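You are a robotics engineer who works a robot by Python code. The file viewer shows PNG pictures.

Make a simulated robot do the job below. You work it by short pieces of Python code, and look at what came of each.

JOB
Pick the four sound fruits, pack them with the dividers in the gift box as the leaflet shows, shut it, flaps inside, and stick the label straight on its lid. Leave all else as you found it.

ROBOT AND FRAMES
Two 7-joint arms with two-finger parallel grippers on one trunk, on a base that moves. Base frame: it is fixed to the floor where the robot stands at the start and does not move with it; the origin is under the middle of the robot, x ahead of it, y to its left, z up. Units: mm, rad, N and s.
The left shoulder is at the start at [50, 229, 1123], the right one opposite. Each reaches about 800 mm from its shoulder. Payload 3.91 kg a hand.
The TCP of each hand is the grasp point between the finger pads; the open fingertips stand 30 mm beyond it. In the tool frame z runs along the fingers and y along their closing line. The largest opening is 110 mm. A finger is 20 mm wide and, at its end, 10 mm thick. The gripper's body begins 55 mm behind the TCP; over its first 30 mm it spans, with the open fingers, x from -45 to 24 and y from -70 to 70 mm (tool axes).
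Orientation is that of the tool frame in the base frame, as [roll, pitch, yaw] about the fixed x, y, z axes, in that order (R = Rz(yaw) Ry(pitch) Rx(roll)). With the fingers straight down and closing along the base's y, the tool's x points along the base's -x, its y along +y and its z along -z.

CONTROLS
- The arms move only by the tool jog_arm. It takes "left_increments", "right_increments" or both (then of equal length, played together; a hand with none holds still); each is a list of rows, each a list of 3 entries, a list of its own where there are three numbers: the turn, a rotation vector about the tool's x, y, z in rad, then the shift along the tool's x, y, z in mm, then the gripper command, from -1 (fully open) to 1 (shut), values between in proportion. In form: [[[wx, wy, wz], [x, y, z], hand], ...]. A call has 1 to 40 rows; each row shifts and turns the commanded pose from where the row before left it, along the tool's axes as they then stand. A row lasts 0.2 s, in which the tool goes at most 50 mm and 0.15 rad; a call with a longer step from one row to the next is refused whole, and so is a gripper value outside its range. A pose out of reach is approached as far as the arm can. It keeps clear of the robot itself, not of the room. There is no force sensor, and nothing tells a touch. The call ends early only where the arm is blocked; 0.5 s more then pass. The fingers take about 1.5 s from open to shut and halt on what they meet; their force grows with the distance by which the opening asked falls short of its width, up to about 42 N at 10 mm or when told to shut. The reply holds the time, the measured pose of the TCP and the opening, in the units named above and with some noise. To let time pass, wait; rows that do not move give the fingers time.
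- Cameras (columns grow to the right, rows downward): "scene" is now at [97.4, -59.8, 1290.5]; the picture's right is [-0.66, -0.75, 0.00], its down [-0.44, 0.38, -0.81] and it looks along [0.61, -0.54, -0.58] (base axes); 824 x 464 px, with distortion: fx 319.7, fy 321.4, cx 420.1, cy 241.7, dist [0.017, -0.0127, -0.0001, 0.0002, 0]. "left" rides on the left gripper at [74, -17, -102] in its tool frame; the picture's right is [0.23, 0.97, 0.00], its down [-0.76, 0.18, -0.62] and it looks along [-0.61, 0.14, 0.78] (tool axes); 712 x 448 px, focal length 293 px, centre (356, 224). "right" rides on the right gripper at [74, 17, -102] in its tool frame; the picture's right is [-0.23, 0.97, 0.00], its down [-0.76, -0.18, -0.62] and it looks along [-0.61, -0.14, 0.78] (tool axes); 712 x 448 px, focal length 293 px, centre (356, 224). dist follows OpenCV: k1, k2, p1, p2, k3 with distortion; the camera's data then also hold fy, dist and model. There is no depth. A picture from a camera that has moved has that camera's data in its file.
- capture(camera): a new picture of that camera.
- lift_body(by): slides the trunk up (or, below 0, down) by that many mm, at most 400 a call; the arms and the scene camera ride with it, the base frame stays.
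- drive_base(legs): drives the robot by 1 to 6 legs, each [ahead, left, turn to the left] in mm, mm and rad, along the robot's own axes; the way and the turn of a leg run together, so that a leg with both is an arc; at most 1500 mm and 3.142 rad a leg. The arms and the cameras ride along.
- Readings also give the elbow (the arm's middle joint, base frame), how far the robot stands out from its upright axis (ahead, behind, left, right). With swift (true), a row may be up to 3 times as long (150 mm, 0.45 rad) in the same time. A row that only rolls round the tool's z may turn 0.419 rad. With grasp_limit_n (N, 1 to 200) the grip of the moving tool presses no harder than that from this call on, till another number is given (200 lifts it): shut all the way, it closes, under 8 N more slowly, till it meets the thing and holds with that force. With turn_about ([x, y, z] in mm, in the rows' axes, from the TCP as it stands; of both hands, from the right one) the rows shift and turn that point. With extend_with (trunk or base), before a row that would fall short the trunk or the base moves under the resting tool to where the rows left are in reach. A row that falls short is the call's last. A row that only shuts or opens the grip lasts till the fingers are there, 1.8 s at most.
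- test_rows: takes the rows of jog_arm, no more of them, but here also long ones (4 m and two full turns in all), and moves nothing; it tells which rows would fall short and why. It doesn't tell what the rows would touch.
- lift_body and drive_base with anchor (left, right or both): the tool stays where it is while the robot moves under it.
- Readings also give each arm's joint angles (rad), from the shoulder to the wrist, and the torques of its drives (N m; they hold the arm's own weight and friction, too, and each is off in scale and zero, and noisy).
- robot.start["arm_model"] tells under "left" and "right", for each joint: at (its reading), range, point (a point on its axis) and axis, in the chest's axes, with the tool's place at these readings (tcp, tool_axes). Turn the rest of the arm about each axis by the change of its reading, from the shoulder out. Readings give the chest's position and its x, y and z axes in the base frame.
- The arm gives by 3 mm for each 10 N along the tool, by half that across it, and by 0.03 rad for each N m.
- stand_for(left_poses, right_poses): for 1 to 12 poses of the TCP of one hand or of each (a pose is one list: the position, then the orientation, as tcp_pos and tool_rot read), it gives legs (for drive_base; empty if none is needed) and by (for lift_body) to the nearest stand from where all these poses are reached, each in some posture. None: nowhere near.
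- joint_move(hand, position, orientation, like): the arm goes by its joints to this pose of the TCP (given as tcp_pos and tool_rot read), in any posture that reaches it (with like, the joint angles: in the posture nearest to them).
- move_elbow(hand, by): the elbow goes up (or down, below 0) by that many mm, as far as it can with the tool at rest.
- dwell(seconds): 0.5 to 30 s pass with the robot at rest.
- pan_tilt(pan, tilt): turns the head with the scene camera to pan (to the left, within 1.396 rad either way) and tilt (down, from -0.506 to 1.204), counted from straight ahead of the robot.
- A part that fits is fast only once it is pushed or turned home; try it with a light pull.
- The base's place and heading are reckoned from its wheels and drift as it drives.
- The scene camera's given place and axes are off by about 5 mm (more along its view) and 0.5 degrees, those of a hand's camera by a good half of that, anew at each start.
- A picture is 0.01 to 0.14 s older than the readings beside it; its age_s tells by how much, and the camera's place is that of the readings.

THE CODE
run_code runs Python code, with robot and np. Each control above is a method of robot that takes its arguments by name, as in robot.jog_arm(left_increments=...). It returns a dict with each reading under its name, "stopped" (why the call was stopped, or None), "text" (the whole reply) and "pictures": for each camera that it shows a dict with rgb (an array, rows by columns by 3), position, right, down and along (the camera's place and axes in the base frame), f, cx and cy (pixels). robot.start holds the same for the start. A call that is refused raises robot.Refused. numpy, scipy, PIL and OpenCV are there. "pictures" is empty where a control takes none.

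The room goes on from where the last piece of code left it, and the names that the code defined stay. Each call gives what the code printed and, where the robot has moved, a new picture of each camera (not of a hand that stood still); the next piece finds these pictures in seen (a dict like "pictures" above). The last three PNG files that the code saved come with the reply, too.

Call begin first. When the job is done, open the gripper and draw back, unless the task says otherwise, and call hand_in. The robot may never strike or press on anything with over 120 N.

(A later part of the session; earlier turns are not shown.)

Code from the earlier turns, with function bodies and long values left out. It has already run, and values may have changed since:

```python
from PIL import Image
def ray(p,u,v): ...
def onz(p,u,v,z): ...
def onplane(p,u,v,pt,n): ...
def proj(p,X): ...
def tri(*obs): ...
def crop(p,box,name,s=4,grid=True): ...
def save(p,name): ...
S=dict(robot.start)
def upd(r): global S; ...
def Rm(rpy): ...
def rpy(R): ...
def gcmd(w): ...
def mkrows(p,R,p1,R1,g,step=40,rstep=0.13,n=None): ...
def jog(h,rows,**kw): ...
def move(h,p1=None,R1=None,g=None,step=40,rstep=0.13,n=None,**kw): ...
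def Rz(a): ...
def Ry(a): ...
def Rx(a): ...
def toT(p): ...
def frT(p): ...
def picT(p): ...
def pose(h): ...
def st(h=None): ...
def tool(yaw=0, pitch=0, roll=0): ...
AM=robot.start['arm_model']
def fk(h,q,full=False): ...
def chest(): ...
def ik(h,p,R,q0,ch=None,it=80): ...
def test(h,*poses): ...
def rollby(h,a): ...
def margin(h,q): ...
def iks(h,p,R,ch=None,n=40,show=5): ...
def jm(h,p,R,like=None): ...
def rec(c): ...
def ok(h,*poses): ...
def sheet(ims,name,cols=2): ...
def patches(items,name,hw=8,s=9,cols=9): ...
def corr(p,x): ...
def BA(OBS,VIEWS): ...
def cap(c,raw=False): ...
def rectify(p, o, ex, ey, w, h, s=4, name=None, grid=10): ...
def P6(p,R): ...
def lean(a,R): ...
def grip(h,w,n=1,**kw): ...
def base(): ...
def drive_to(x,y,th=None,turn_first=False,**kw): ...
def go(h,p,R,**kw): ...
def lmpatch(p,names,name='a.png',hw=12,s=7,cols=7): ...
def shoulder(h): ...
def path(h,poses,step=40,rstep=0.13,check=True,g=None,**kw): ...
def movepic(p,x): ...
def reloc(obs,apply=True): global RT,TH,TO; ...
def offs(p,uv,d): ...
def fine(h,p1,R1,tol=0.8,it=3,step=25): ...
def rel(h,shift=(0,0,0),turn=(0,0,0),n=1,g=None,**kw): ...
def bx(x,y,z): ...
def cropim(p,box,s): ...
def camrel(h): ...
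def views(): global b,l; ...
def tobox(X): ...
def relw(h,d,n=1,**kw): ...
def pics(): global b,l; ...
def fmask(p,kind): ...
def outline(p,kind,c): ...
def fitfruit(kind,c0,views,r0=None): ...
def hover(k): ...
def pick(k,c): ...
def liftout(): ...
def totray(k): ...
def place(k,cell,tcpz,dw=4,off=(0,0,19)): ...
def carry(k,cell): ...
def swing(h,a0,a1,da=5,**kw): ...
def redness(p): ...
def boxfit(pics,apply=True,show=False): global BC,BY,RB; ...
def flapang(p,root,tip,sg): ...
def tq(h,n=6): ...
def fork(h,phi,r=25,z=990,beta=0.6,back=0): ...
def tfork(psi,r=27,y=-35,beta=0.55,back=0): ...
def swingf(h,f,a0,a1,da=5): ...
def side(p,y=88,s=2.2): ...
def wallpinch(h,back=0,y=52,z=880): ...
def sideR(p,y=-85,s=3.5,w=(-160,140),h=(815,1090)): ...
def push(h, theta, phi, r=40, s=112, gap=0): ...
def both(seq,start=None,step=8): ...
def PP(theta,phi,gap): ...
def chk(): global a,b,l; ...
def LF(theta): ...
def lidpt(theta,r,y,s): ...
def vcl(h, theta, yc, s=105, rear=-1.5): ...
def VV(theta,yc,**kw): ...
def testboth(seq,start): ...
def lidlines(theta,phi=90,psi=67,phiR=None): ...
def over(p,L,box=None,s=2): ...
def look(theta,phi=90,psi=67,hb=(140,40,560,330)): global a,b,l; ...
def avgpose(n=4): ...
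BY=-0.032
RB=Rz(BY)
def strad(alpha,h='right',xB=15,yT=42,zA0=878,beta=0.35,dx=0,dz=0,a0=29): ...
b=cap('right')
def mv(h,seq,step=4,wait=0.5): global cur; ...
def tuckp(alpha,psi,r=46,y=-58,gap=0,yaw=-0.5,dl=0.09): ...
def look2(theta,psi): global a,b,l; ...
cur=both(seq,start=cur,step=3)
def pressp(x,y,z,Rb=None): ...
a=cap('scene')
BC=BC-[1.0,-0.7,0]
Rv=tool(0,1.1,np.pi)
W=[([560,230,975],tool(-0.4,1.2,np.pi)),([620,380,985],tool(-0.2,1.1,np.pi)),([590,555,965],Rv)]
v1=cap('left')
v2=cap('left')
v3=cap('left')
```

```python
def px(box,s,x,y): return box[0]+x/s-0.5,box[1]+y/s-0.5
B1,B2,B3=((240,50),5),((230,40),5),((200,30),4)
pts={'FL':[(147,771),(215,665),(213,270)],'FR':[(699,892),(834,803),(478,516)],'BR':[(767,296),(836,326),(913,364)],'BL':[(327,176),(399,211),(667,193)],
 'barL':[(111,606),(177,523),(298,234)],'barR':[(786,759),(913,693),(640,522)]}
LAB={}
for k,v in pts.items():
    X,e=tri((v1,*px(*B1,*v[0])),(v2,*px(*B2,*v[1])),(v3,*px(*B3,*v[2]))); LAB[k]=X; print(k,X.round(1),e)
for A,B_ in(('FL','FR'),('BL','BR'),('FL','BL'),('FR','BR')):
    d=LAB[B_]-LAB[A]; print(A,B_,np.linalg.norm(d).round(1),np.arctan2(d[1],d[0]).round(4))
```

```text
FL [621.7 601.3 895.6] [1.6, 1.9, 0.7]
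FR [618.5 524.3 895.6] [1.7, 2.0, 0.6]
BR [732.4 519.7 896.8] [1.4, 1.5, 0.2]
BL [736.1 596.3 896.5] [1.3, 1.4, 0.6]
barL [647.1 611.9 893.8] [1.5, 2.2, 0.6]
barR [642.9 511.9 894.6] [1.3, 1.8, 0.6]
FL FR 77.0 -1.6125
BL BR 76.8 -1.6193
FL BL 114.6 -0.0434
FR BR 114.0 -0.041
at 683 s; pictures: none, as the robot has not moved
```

```python
LY=-0.043; LF0=(LAB['FL']+LAB['FR'])/2; ax=np.array([np.cos(LY),np.sin(LY),0])
RL=tool(LY,np.pi/2,1.5*np.pi); print(RL.round(2))
def labp(depth,z=896.6): p=LF0+(depth-30)*ax; p[2]=z; return p,RL
grip('left',30)
W=[([565,510,960],tool(0.3,1.35,np.pi)),([560,563,965],tool(LY,1.4,1.25*np.pi)),(labp(-25,940)[0],RL),labp(-20)]
print(ok('left',*W,labp(15),labp(15,950)))
path('left',W,step=25); fine('left',*labp(-20)); st('left')
v4=cap('left')
Lb=[[LAB[k] for k in('FL','FR','BR','BL','FL')]]
Image.fromarray(over(v4,Lb,(200,0,520,280),3.5)).save('a.png')
```

```text
[[-0.04 -0.    1.  ]
 [-1.   -0.   -0.04]
 [ 0.   -1.   -0.  ]]
True
fine left [ 0.3 -0.5  0.1] [ 0.002 -0.002  0.003] 1
left [570.5 564.4 896.7] z [ 0.999 -0.046 -0.002] y [-0.002 -0.002 -1.   ] w 29.7 q [-0.4   0.97 -0.27  1.66 -1.79 -0.61 -2.  ] el [ 141.  641. 1066.]
t 690.2 base [112.5 154.3] -0.063 chest [ 111.  159. 1240.] stopped None
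at 690 s; pictures: scene, left, a.png
```

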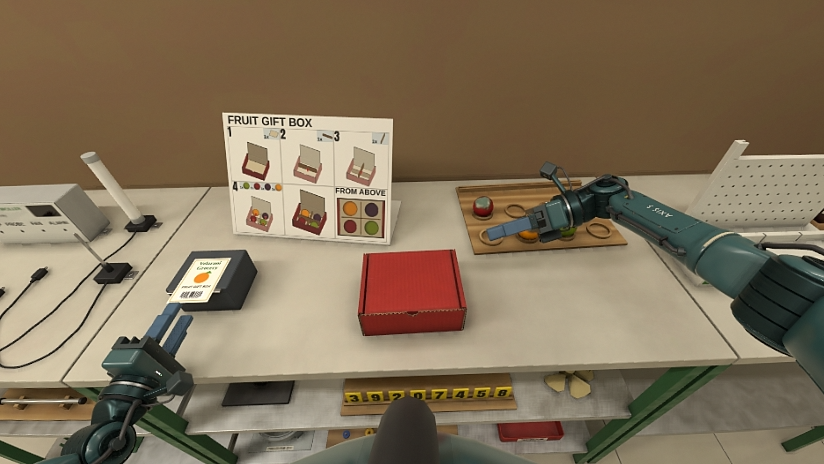

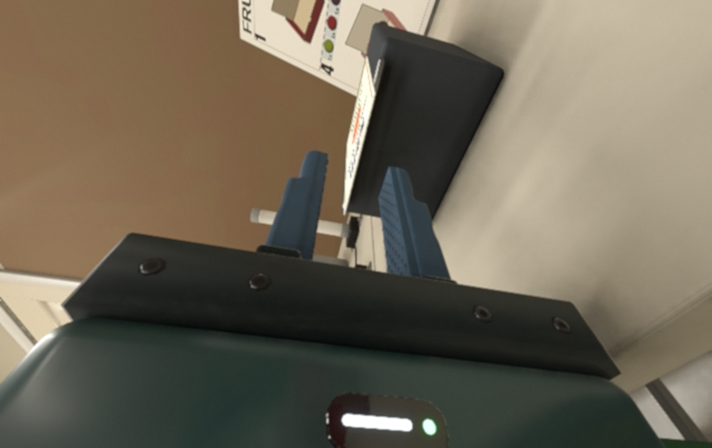

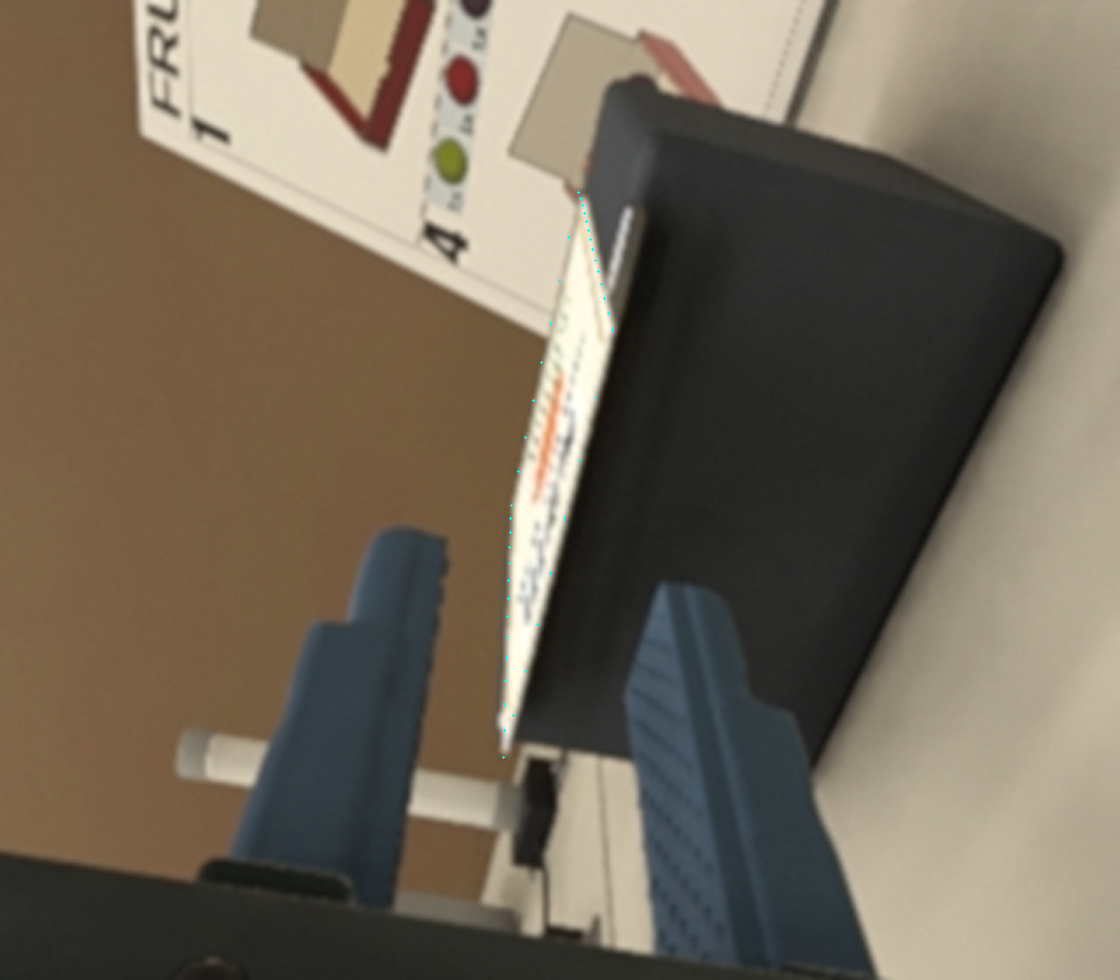

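```python
cur['left']=avgpose(2)['left']
mv('left',[labp(16,896.0)],step=8)
fine('left',*labp(16,896.0),tol=0.7)
grip('left',10); v5=cap('left')
Image.fromarray(over(v5,Lb,(250,60,470,280),4.5)).save('a.png')
st('left')
```

```text
left err [ 1.6  0.8 -1.1] tq [3.48, 8.31, 4.3, 4.27, 0.14, -0.76, 0.3]
fine left [-2.   0.1  0.7] [ 0.003 -0.002  0.004] 2
left [604.1 563.7 896.7] z [ 0.999 -0.04  -0.002] y [-0.002  0.003 -1.   ] w 9.1 q [-0.25  0.93 -0.31  1.58 -1.81 -0.54 -2.  ] el [ 162.  631. 1050.]
t 696.9 base [112.5 154.3] -0.063 chest [ 111.  159. 1240.] stopped None
at 697 s; pictures: scene, left, a.png
```

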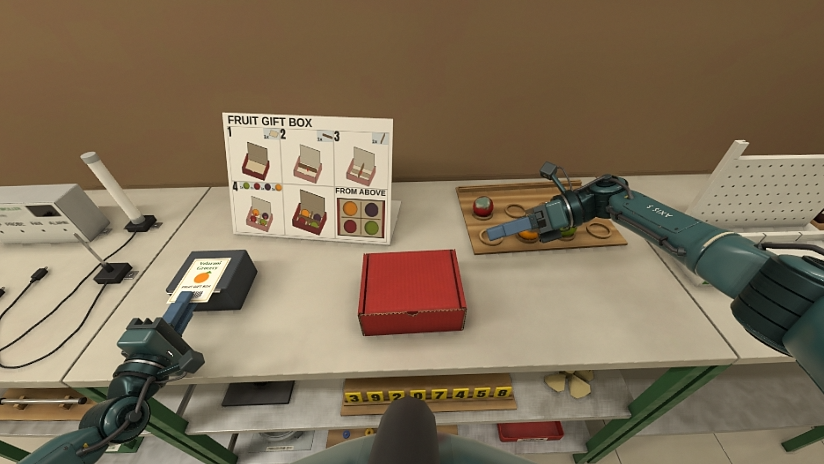

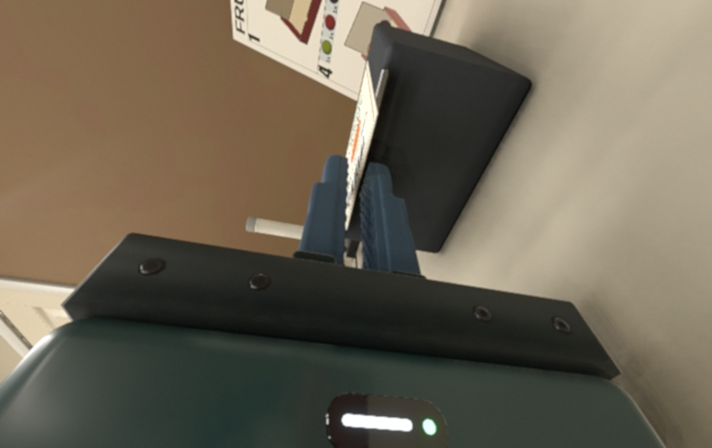

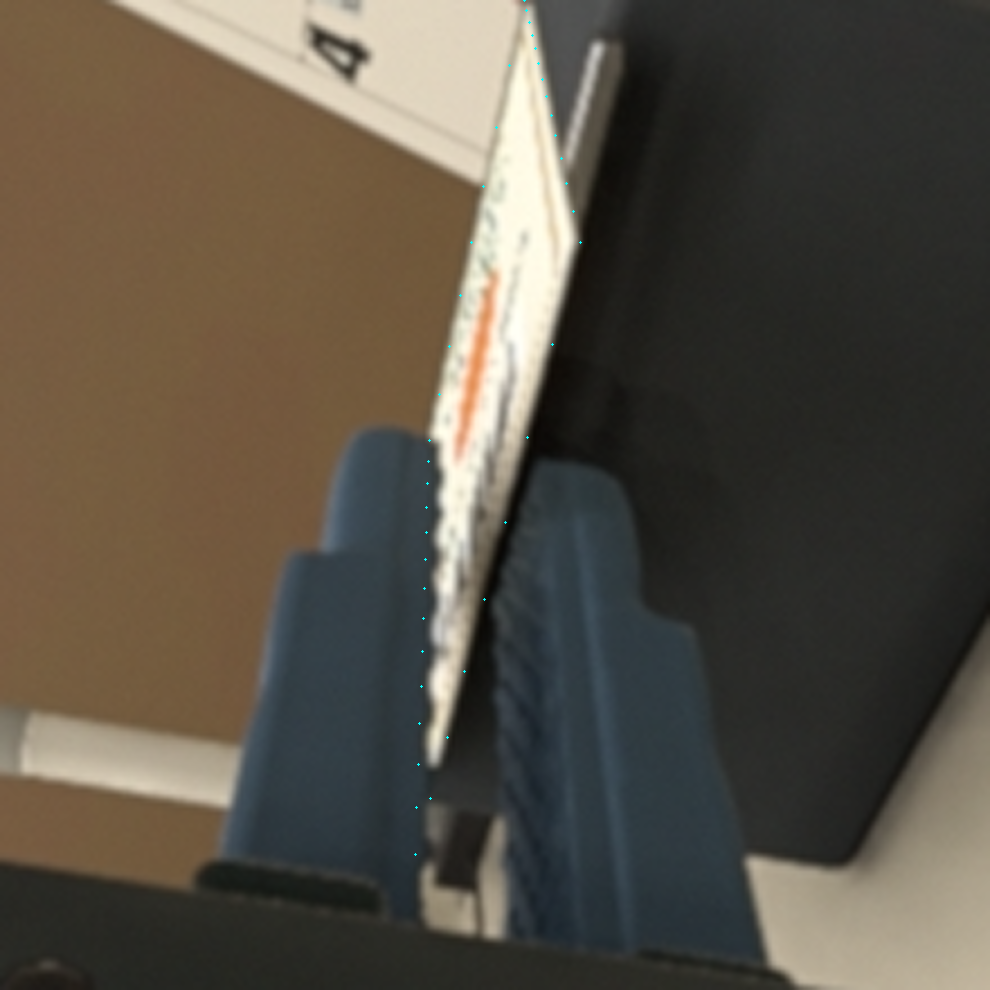

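```python
print(grip('left',0,grasp_limit_n=15)); upd(robot.dwell(seconds=0.7))
m=avgpose(3); cur['left']=m['left']; GP=m['left']; print(GP[0],S['left_joint torques'],S['left_grip_width'])
v6=cap('left'); a0=cap('scene')
mv('left',[(GP[0]+[0,0,6],GP[1])],step=2)
v7=cap('left')
sheet([over(v6,Lb,(250,20,470,280),3.5),over(v7,Lb,(250,20,470,280),3.5)],'a.png')
```

```text
0.0
[604.096 563.679 896.7  ] [3.78, 7.99, 4.29, 4.21, 0.13, -0.77, 0.32] 0.0
left err [ 0.7  1.1 -0.5] tq [4.03, 7.99, 4.27, 4.2, 0.11, -0.76, 0.32]
at 701 s; pictures: scene, left, a.png
```

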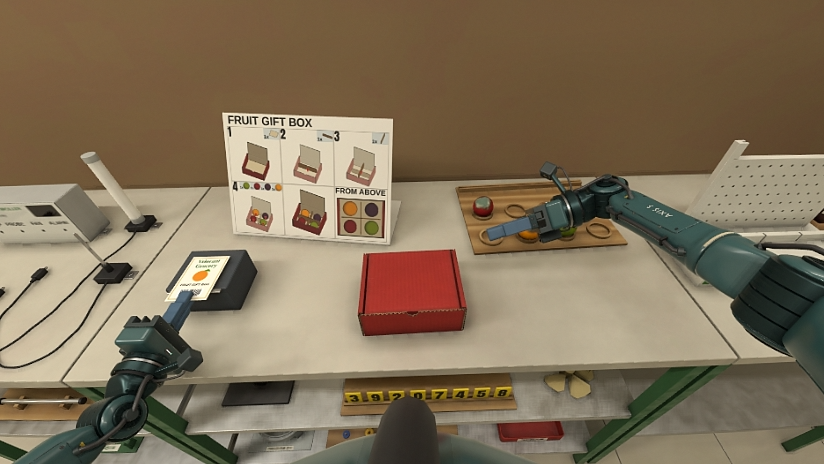

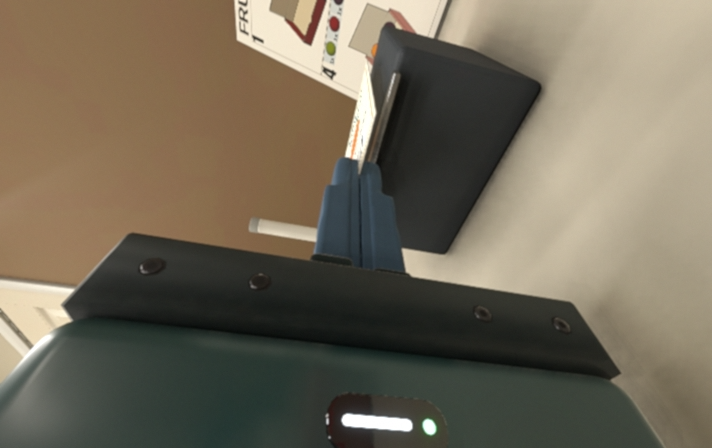

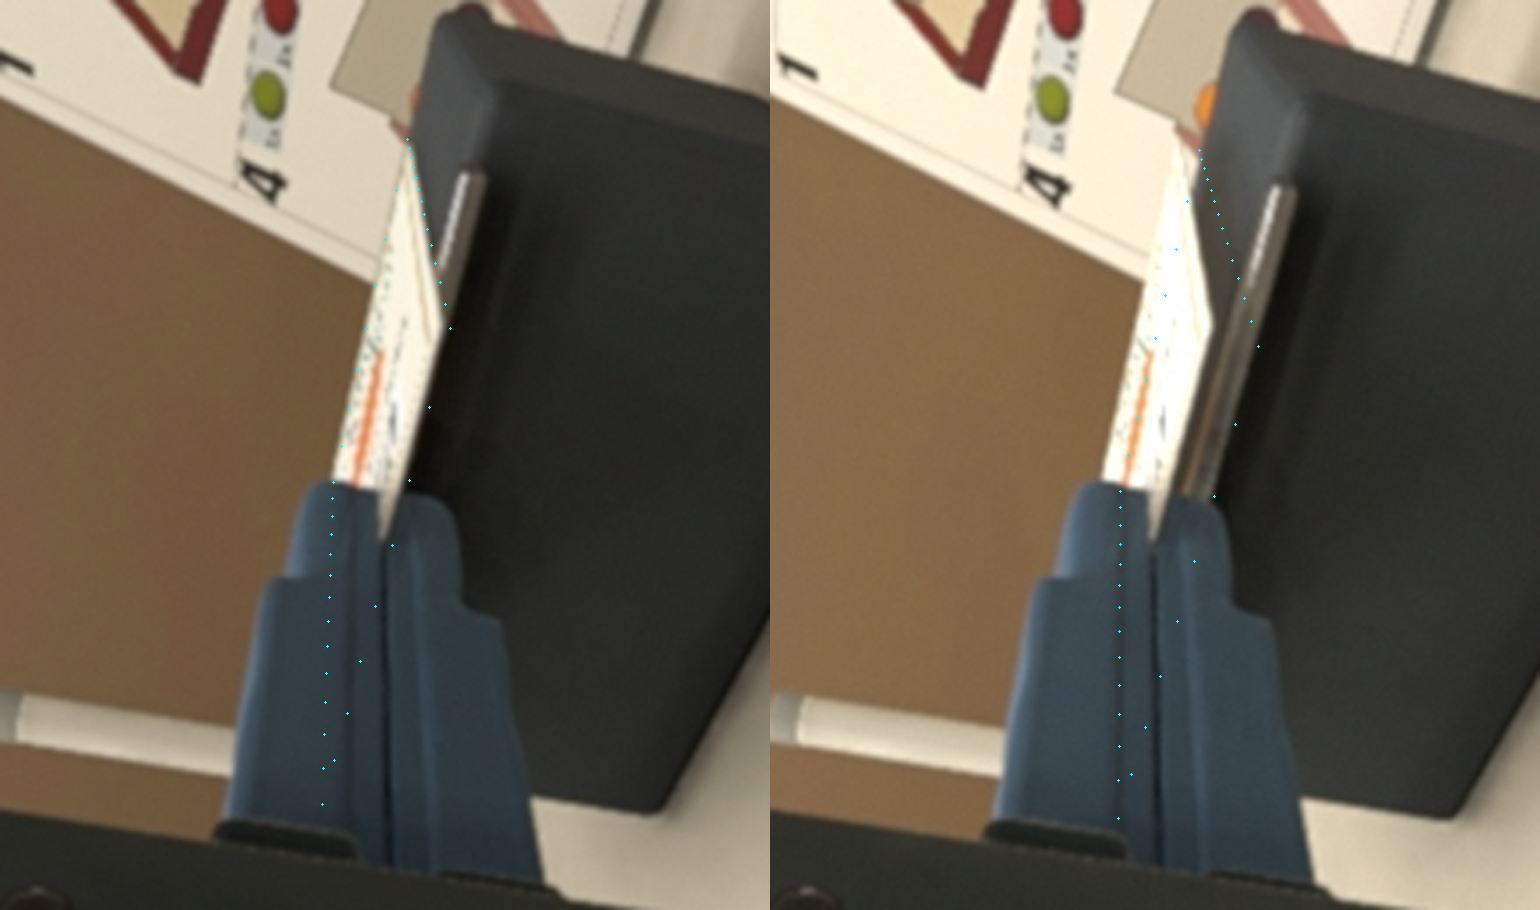

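```python
LT={k:GP[1].T@(LAB[k]-GP[0]) for k in('FL','FR','BR','BL')}
for k in LT: LT[k][1]=0; print(k,LT[k].round(1))
dax=(LT['BL']+LT['BR']-LT['FL']-LT['FR'])/2; LYT=np.arctan2(-dax[0],dax[2]); print('label yaw in tool',LYT)
FAR=(LT['BL']+LT['BR'])/2
def place(zfar,tilt=0.145,xfar=58,y=0,dyaw=0):
    R=tool(BY-LYT+dyaw,np.pi/2-tilt,1.5*np.pi)
    return bx(xfar,y,zfar)-R@FAR,R
p,R=cur['left']
W=[(p+[0,0,45],R),(np.array([605,390,965.]),tool(-0.03,np.pi/2-0.07,1.5*np.pi)),place(945),place(912)]
print(ok('left',*W,place(895),(place(895)[0]+[-40,0,6],place(895)[1])))
path('left',W,step=18); st('left')
RR=RB@tool(1.1,0.7,np.pi)
Rt=RB@tool(np.pi/2,0.66,np.pi)
print(ok('right',(bx(15,-30,985),Rt)))
```

```text
FL [-38.3   0.   16.1]
FR [38.7  0.  15.9]
BR [ 38.9   0.  130. ]
BL [-37.9   0.  130.6]
label yaw in tool -0.0023598318290721926
True
left [570.3 139.8 930.7] z [ 0.99  -0.015 -0.144] y [-0.144  0.001 -0.99 ] w 0.0 q [ 0.82  0.27 -1.74  1.74 -0.63 -1.63 -2.94] el [ 402.  432. 1032.]
t 707.6 base [112.5 154.3] -0.063 chest [ 112.  159. 1240.] stopped None
True
at 708 s; pictures: scene, left
```

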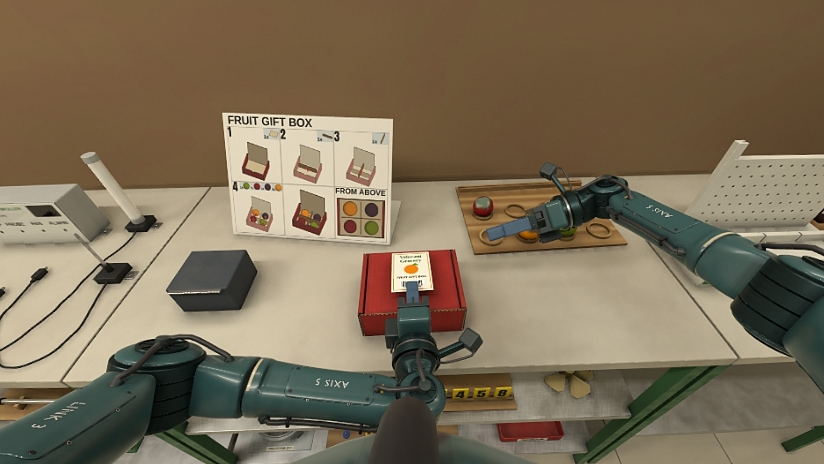

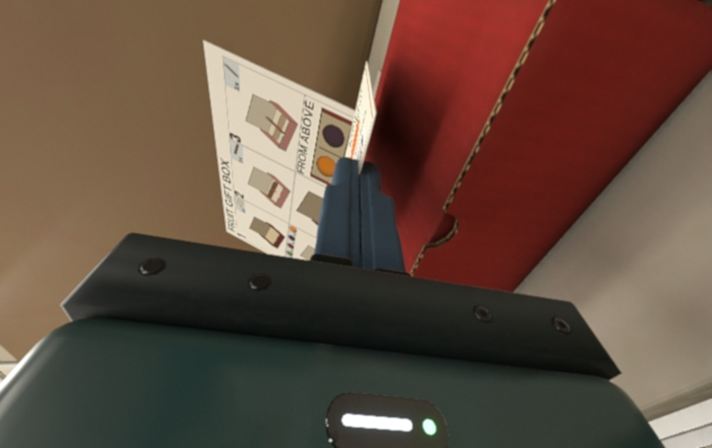

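```python
print(AM['left']['range'])
grip('right',100)
p,R=pose('right')
path('right',[(p+[0,0,20],R),(bx(10,-85,985),Rt)],step=25); upd(robot.dwell(seconds=0.7)); st('right')
def labnow(ps=None):
    p,R=ps or pose('left'); return {k:p+R@LT[k] for k in LT}
def topview(name='a.png',z=896):
    global a,b
    b=cap('right'); a=cap('scene'); Ln=labnow()
    L=[[Ln[k] for k in('FL','FR','BR','BL','FL')],[bx(-77.7,99.2,896),bx(-77.7,-99.2,896),bx(77.7,-99.2,896),bx(77.7,99.2,896),bx(-77.7,99.2,896)]]
    Image.fromarray(over(b,L,(180,0,560,280),3.5)).save(name); Image.fromarray(over(a,L,(345,235,485,345),7)).save('b.png')
    print({k:tobox(v).round(1) for k,v in Ln.items()})
topview()
```

```text
[[-1.15192, 2.96706], [-0.40143, 2.56563], [-2.56563, 2.56563], [0.03491, 2.51327], [-2.86234, 2.86234], [-2.00713, 2.00713], [-3.00197, 3.00197]]
right [652.2  53.4 985.1] z [ 0.008  0.615 -0.789] y [ 1.    -0.014 -0.   ] w 99.6 q [ 1.31  0.54 -1.48  1.26 -1.2   1.08 -1.06] el [ 405. -230. 1171.]
t 711.1 base [112.5 154.3] -0.063 chest [ 112.  159. 1240.] stopped None
{'FL': array([-57. ,  37.6, 928.2]), 'FR': array([-57.4, -39.4, 928.3]), 'BR': array([ 55.4, -39.8, 911.7]), 'BL': array([ 56.3,  36.9, 911.5])}
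at 711 s; pictures: scene, right, a.png, b.png
```

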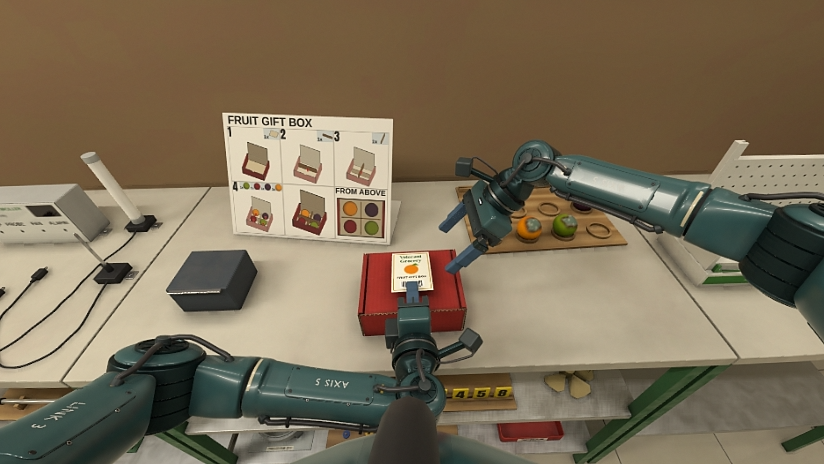

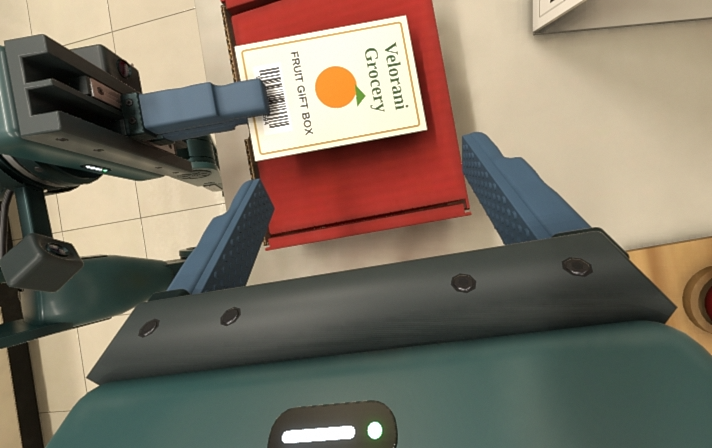

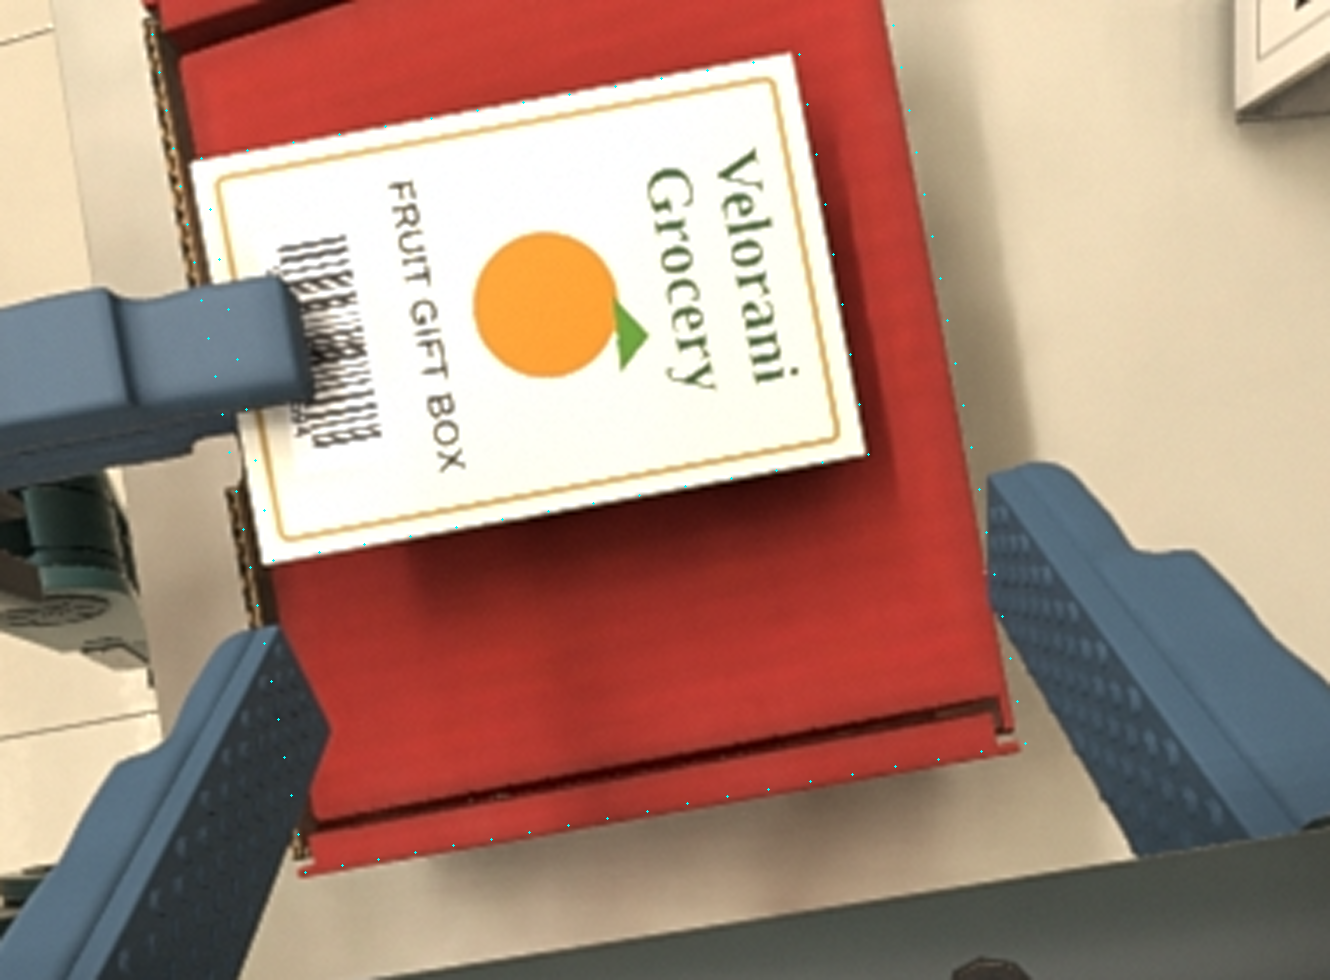

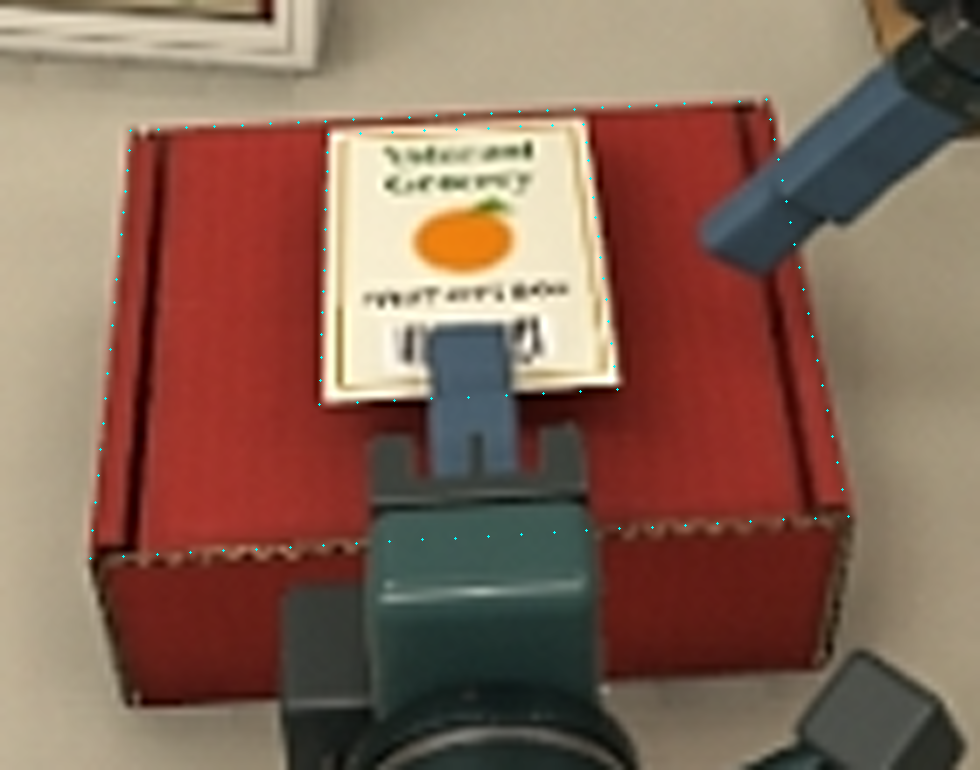

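```python
Bx=((180,0),3.5); Ln=labnow()
Q={k:tobox(onz(b,*px(*Bx,*v),Ln[k][2])) for k,v in {'FL':(191,161),'FR':(266,565),'BR':(866,455),'BL':(794,52)}.items()}
for k in Q: print(k,Q[k].round(1))
D={k:tobox(onz(b,*px(*Bx,*v),z)) for k,(v,z) in {'lidFL':((181,60),893.5),'lidFR':((316,820),893.5),'lidBR':((997,697),896),'back1':((883,0),896),'back2':((1014,730),896),'rimF':((302,878),896),'rimB':((1019,750),896)}.items()}
for k in D: print(k,D[k].round(1))
ang=lambda A,B_: np.degrees(np.arctan2(B_[1]-A[1],B_[0]-A[0]))
print('label',ang(Q['FL'],Q['BL']),ang(Q['FR'],Q['BR']),ang(Q['FR'],Q['FL'])-90,ang(Q['BR'],Q['BL'])-90)
print('lid',ang(D['lidFR'],D['lidBR']),ang(D['rimF'],D['rimB']),ang(D['lidFR'],D['lidFL'])-90,ang(D['back2'],D['back1'])-90)
```

```text
FL [-59.2  37.8 928.2]
FR [-58.9 -39.9 928.3]
BR [ 55.  -39.9 911.7]
BL [ 55.4  37.6 911.5]
lidFL [-73.4  85.3 893.5]
lidFR [-74.3 -88.1 893.5]
lidBR [ 73.9 -89.  896. ]
back1 [ 76.6  53.  896. ]
back2 [ 76.  -96.1 896. ]
rimF [ -78.8 -100.3  896. ]
rimB [  76.2 -100.3  896. ]
label -0.11094632562997819 0.02220184878495232 0.2129323600688906 -0.2927923361479685
lid -0.3362013999737962 0.012211138077594674 -0.2900532340509159 -0.23867908913881308
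at 711 s; pictures: none, as the robot has not moved
```

```python
m=avgpose(4); cur=dict(m); Ln=labnow(m['left']); print({k:tobox(v).round(1) for k,v in Ln.items()})
zf=(Ln['BL'][2]+Ln['BR'][2])/2
p,R=cur['left']; PL=(p+RB@[2.2,0,0]+[0,0,896.0-zf],R)
mv('left',[(PL[0]+[0,0,3],R)],step=4)
grip('right',0)
Rb=tool(np.pi/2,0.66,np.pi)
path('right',[pressp(56,-3,940,Rb),pressp(56,-3,912,Rb)],step=15)
upd(robot.dwell(seconds=0.5)); st()
l=cap('left'); b=cap('right'); a=cap('scene')
def LL(): 
    Ln=labnow(); return [[Ln[k] for k in('FL','FR','BR','BL','FL')]]
Image.fromarray(np.hstack([over(l,[],(300,20,480,280),4),over(b,[],(200,20,460,280),4)])).save('a.png')
```

```text
{'FL': array([-57. ,  37.6, 928.2]), 'FR': array([-57.4, -39.4, 928.3]), 'BR': array([ 55.4, -39.8, 911.7]), 'BL': array([ 56.3,  36.9, 911.5])}
left err [1.2 0.7 1.3] tq [9.55, -2.34, 3.84, 4.32, -0.67, -0.05, 0.29]
left [573.6 140.6 919.3] z [ 0.989 -0.015 -0.146] y [-0.146  0.001 -0.989] w 0.0 q [ 0.81  0.26 -1.75  1.69 -0.64 -1.61 -2.91] el [ 392.  433. 1029.]
right [698.5 125.  941.2] z [ 0.008  0.615 -0.789] y [ 1.    -0.014 -0.   ] w 0.0 q [ 1.26  0.19 -1.47  0.81 -1.2   1.08 -1.21] el [ 439. -130. 1148.]
t 718.8 base [112.5 154.3] -0.063 chest [ 112.  159. 1240.] stopped None
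at 719 s; pictures: scene, right, left, a.png
```

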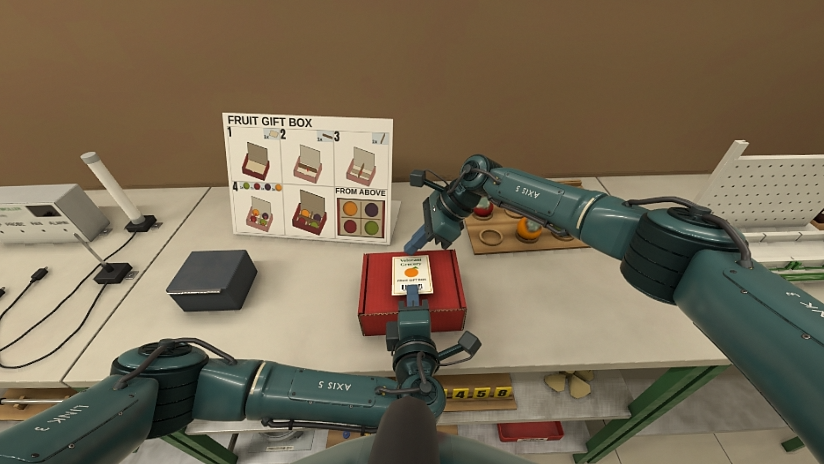

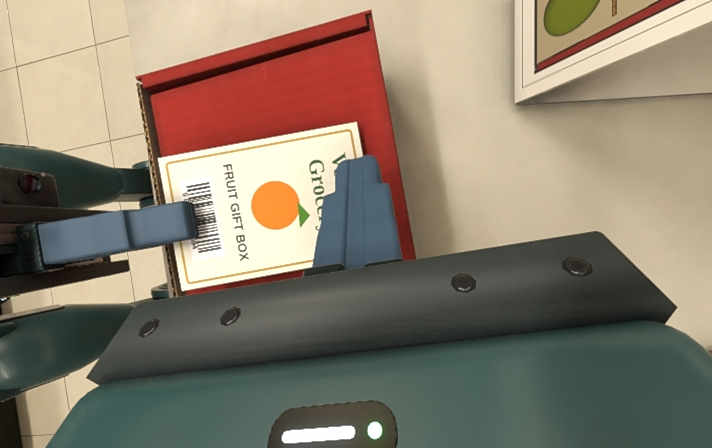

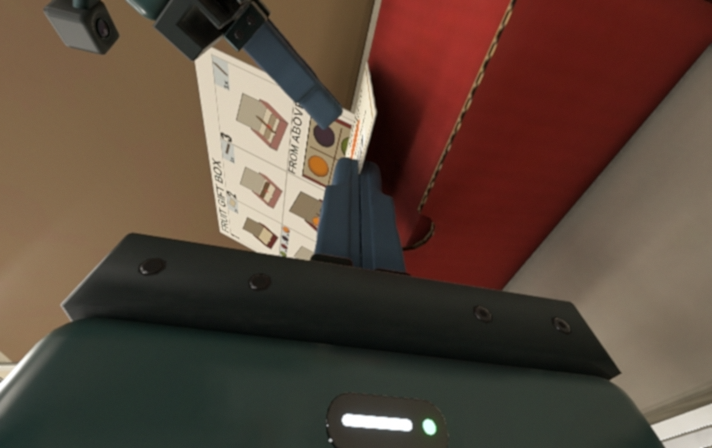

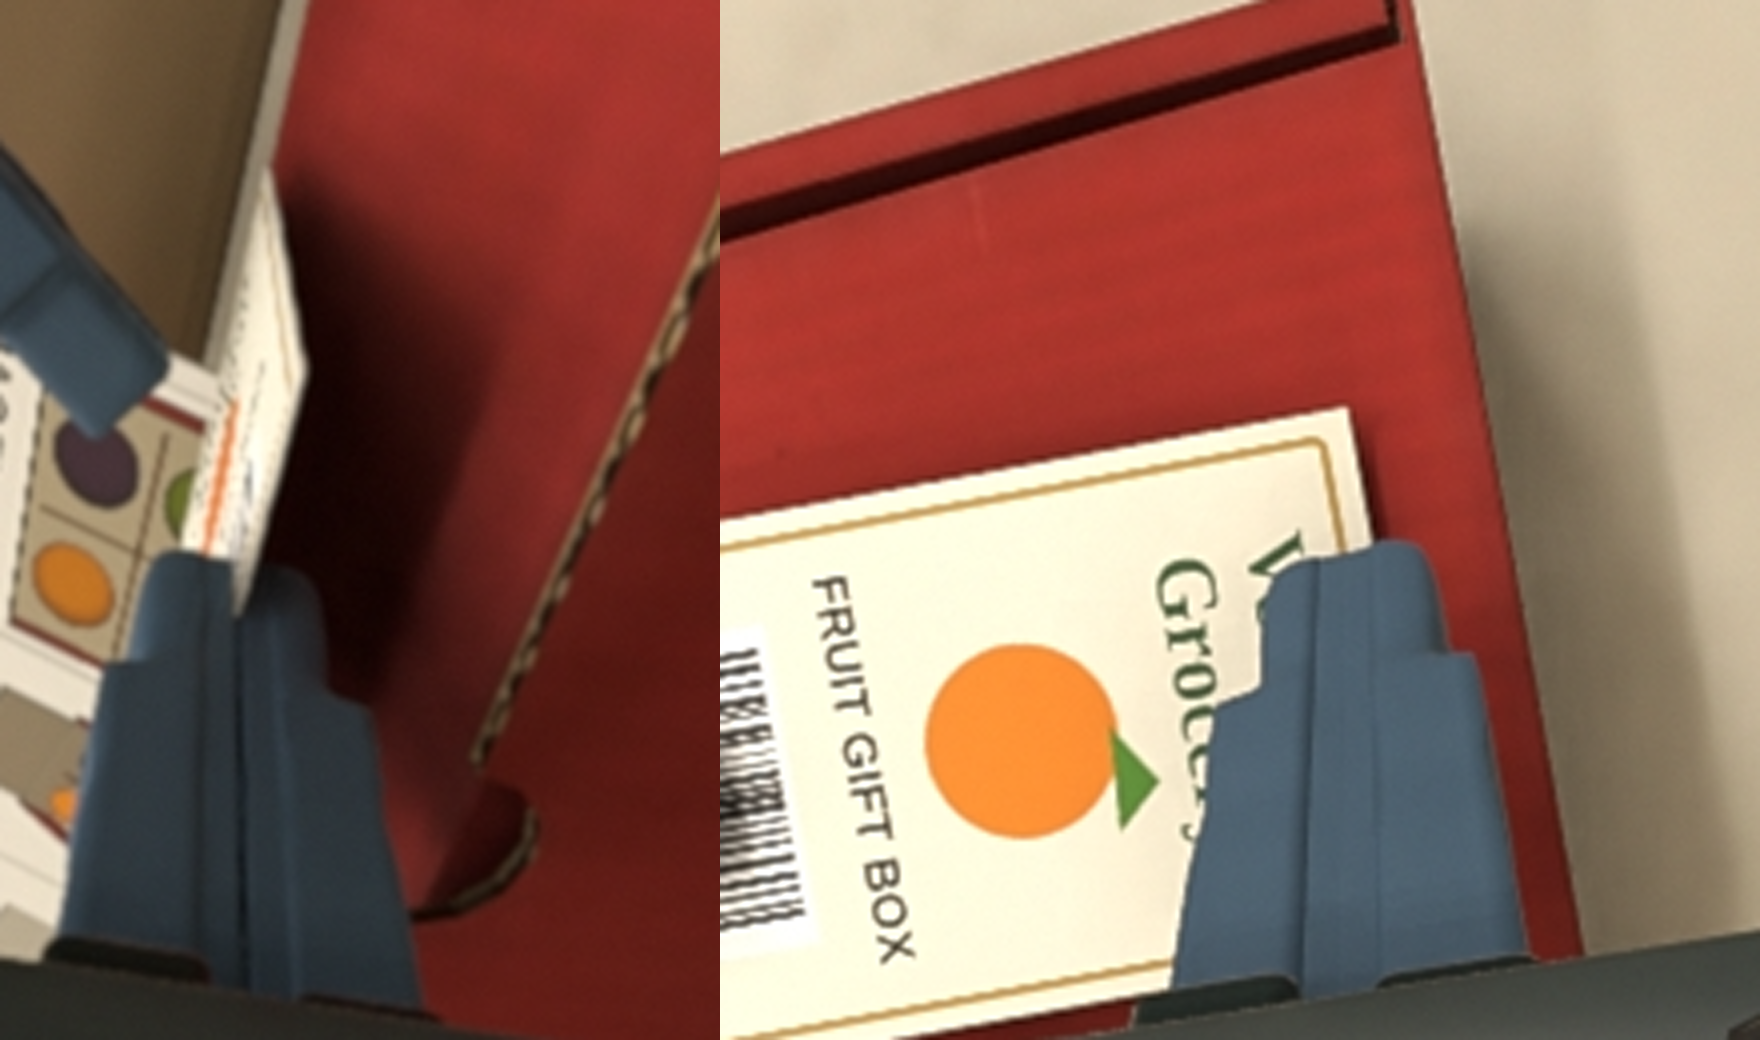

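```python
ims=[cropim(l,(335,45,405,185),7)]
for dz in (0,-1.5):
    mv('left',[(PL[0]+[0,0,dz],PL[1])],step=1.5)
    Ln=labnow(); print((Ln['BL'][2]+Ln['BR'][2])/2)
    l=cap('left'); ims.append(cropim(l,(335,45,405,185),7))
sheet(ims,'a.png',3)
b=cap('right'); crop(b,(130,60,420,300),'b.png',4,grid=False)
```

```text
left err [ 0.9 -0.1 -0.1] tq [9.33, -2.71, 3.86, 4.26, -0.65, -0.08, 0.28]
895.9175353791807
left err [0.9 0.  1.3] tq [9.34, -1.97, 3.79, 4.2, -0.66, -0.09, 0.32]
895.8175353791808
at 721 s; pictures: scene, left, a.png, b.png
```

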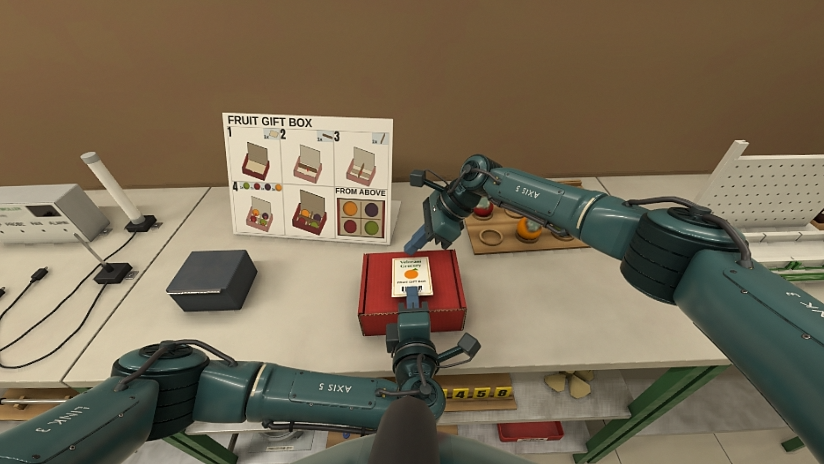

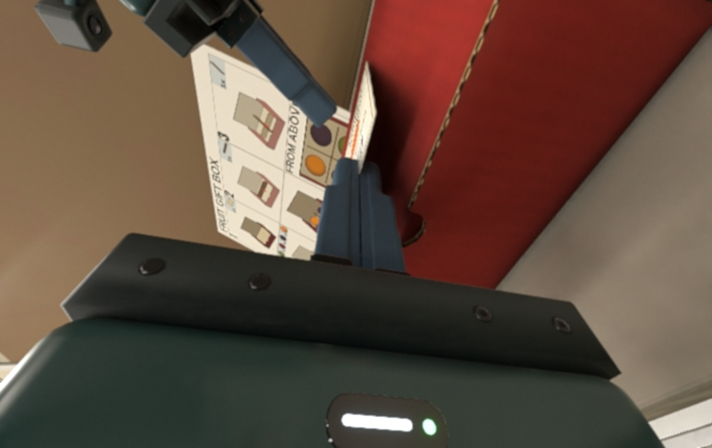

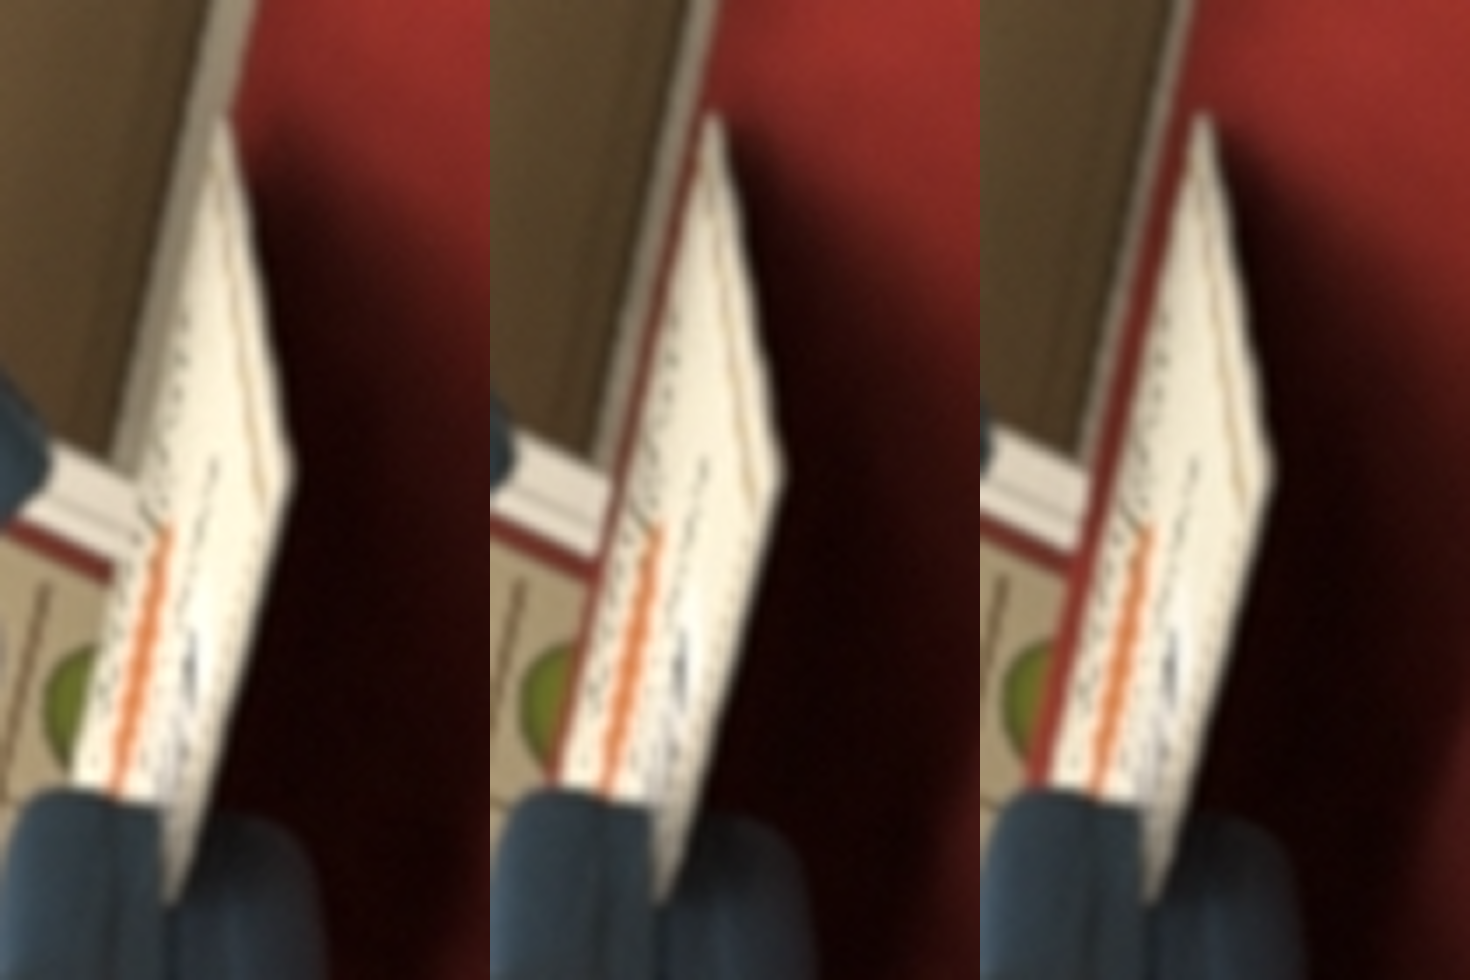

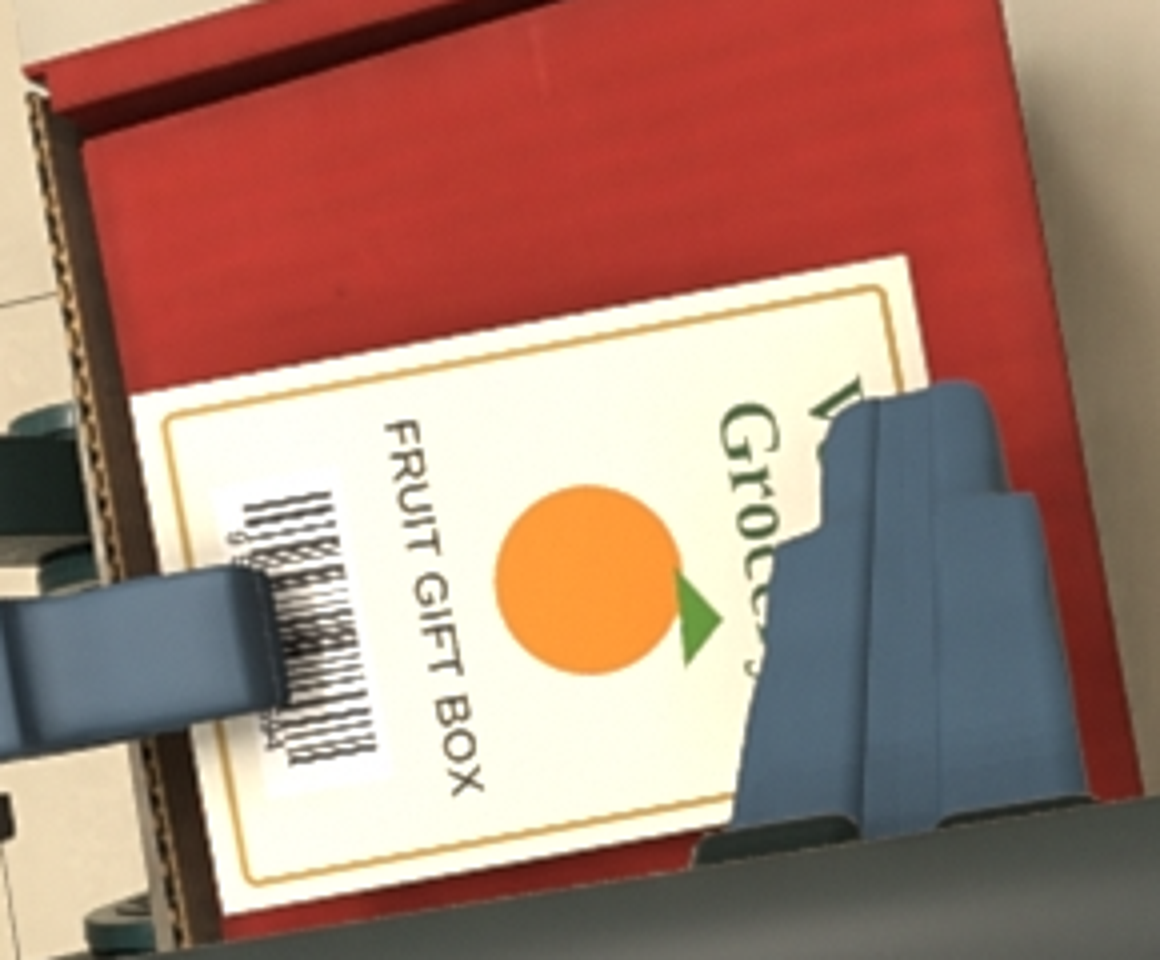

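```python
cur['right']=avgpose(3)['right']
mv('right',[pressp(55,-3,901,Rb)],step=3); T0=tq('right',3)[0]; print('base',T0.round(2))
for z in (898.5,897,895.8,894.6,893.6):
    mv('right',[pressp(55,-3,z,Rb)],step=1.5); T=tq('right',3)[0]; print(z,(T-T0).round(2))
    if T[0]-T0[0]<-1.3: break
l=cap('left'); b=cap('right')
Image.fromarray(np.hstack([over(l,[],(300,20,480,280),4),over(b,[],(150,20,410,280),4)])).save('a.png')
```

```text
right err [1.3 1.7 0.2] tq [16.94, 0.26, 5.5, 1.59, 0.52, -0.13, 0.02]
base [16.52 -0.13  5.3   1.62  0.53 -0.11  0.01]
right err [0.4 2.5 0.4] tq [16.8, -0.15, 5.1, 1.81, 0.55, -0.1, 0.03]
898.5 [ 0.02 -0.01 -0.02 -0.05 -0.01 -0.02 -0.  ]
right err [ 1.9  2.9 -0.5] tq [16.63, -0.38, 5.33, 1.67, 0.5, -0.08, 0.02]
897 [ 0.02  0.03 -0.1   0.01  0.   -0.01  0.  ]
right err [0.9 2.5 1. ] tq [15.78, -0.2, 4.81, 1.56, 0.44, -0.03, 0.02]
895.8 [-0.78 -0.13 -0.52 -0.06 -0.09  0.09  0.01]
right err [0.8 2.5 1.9] tq [14.58, -0.13, 3.87, 1.16, 0.12, -0.03, 0.01]
894.6 [-1.9   0.05 -1.45 -0.18 -0.38  0.07 -0.02]
at 736 s; pictures: scene, right, a.png
```

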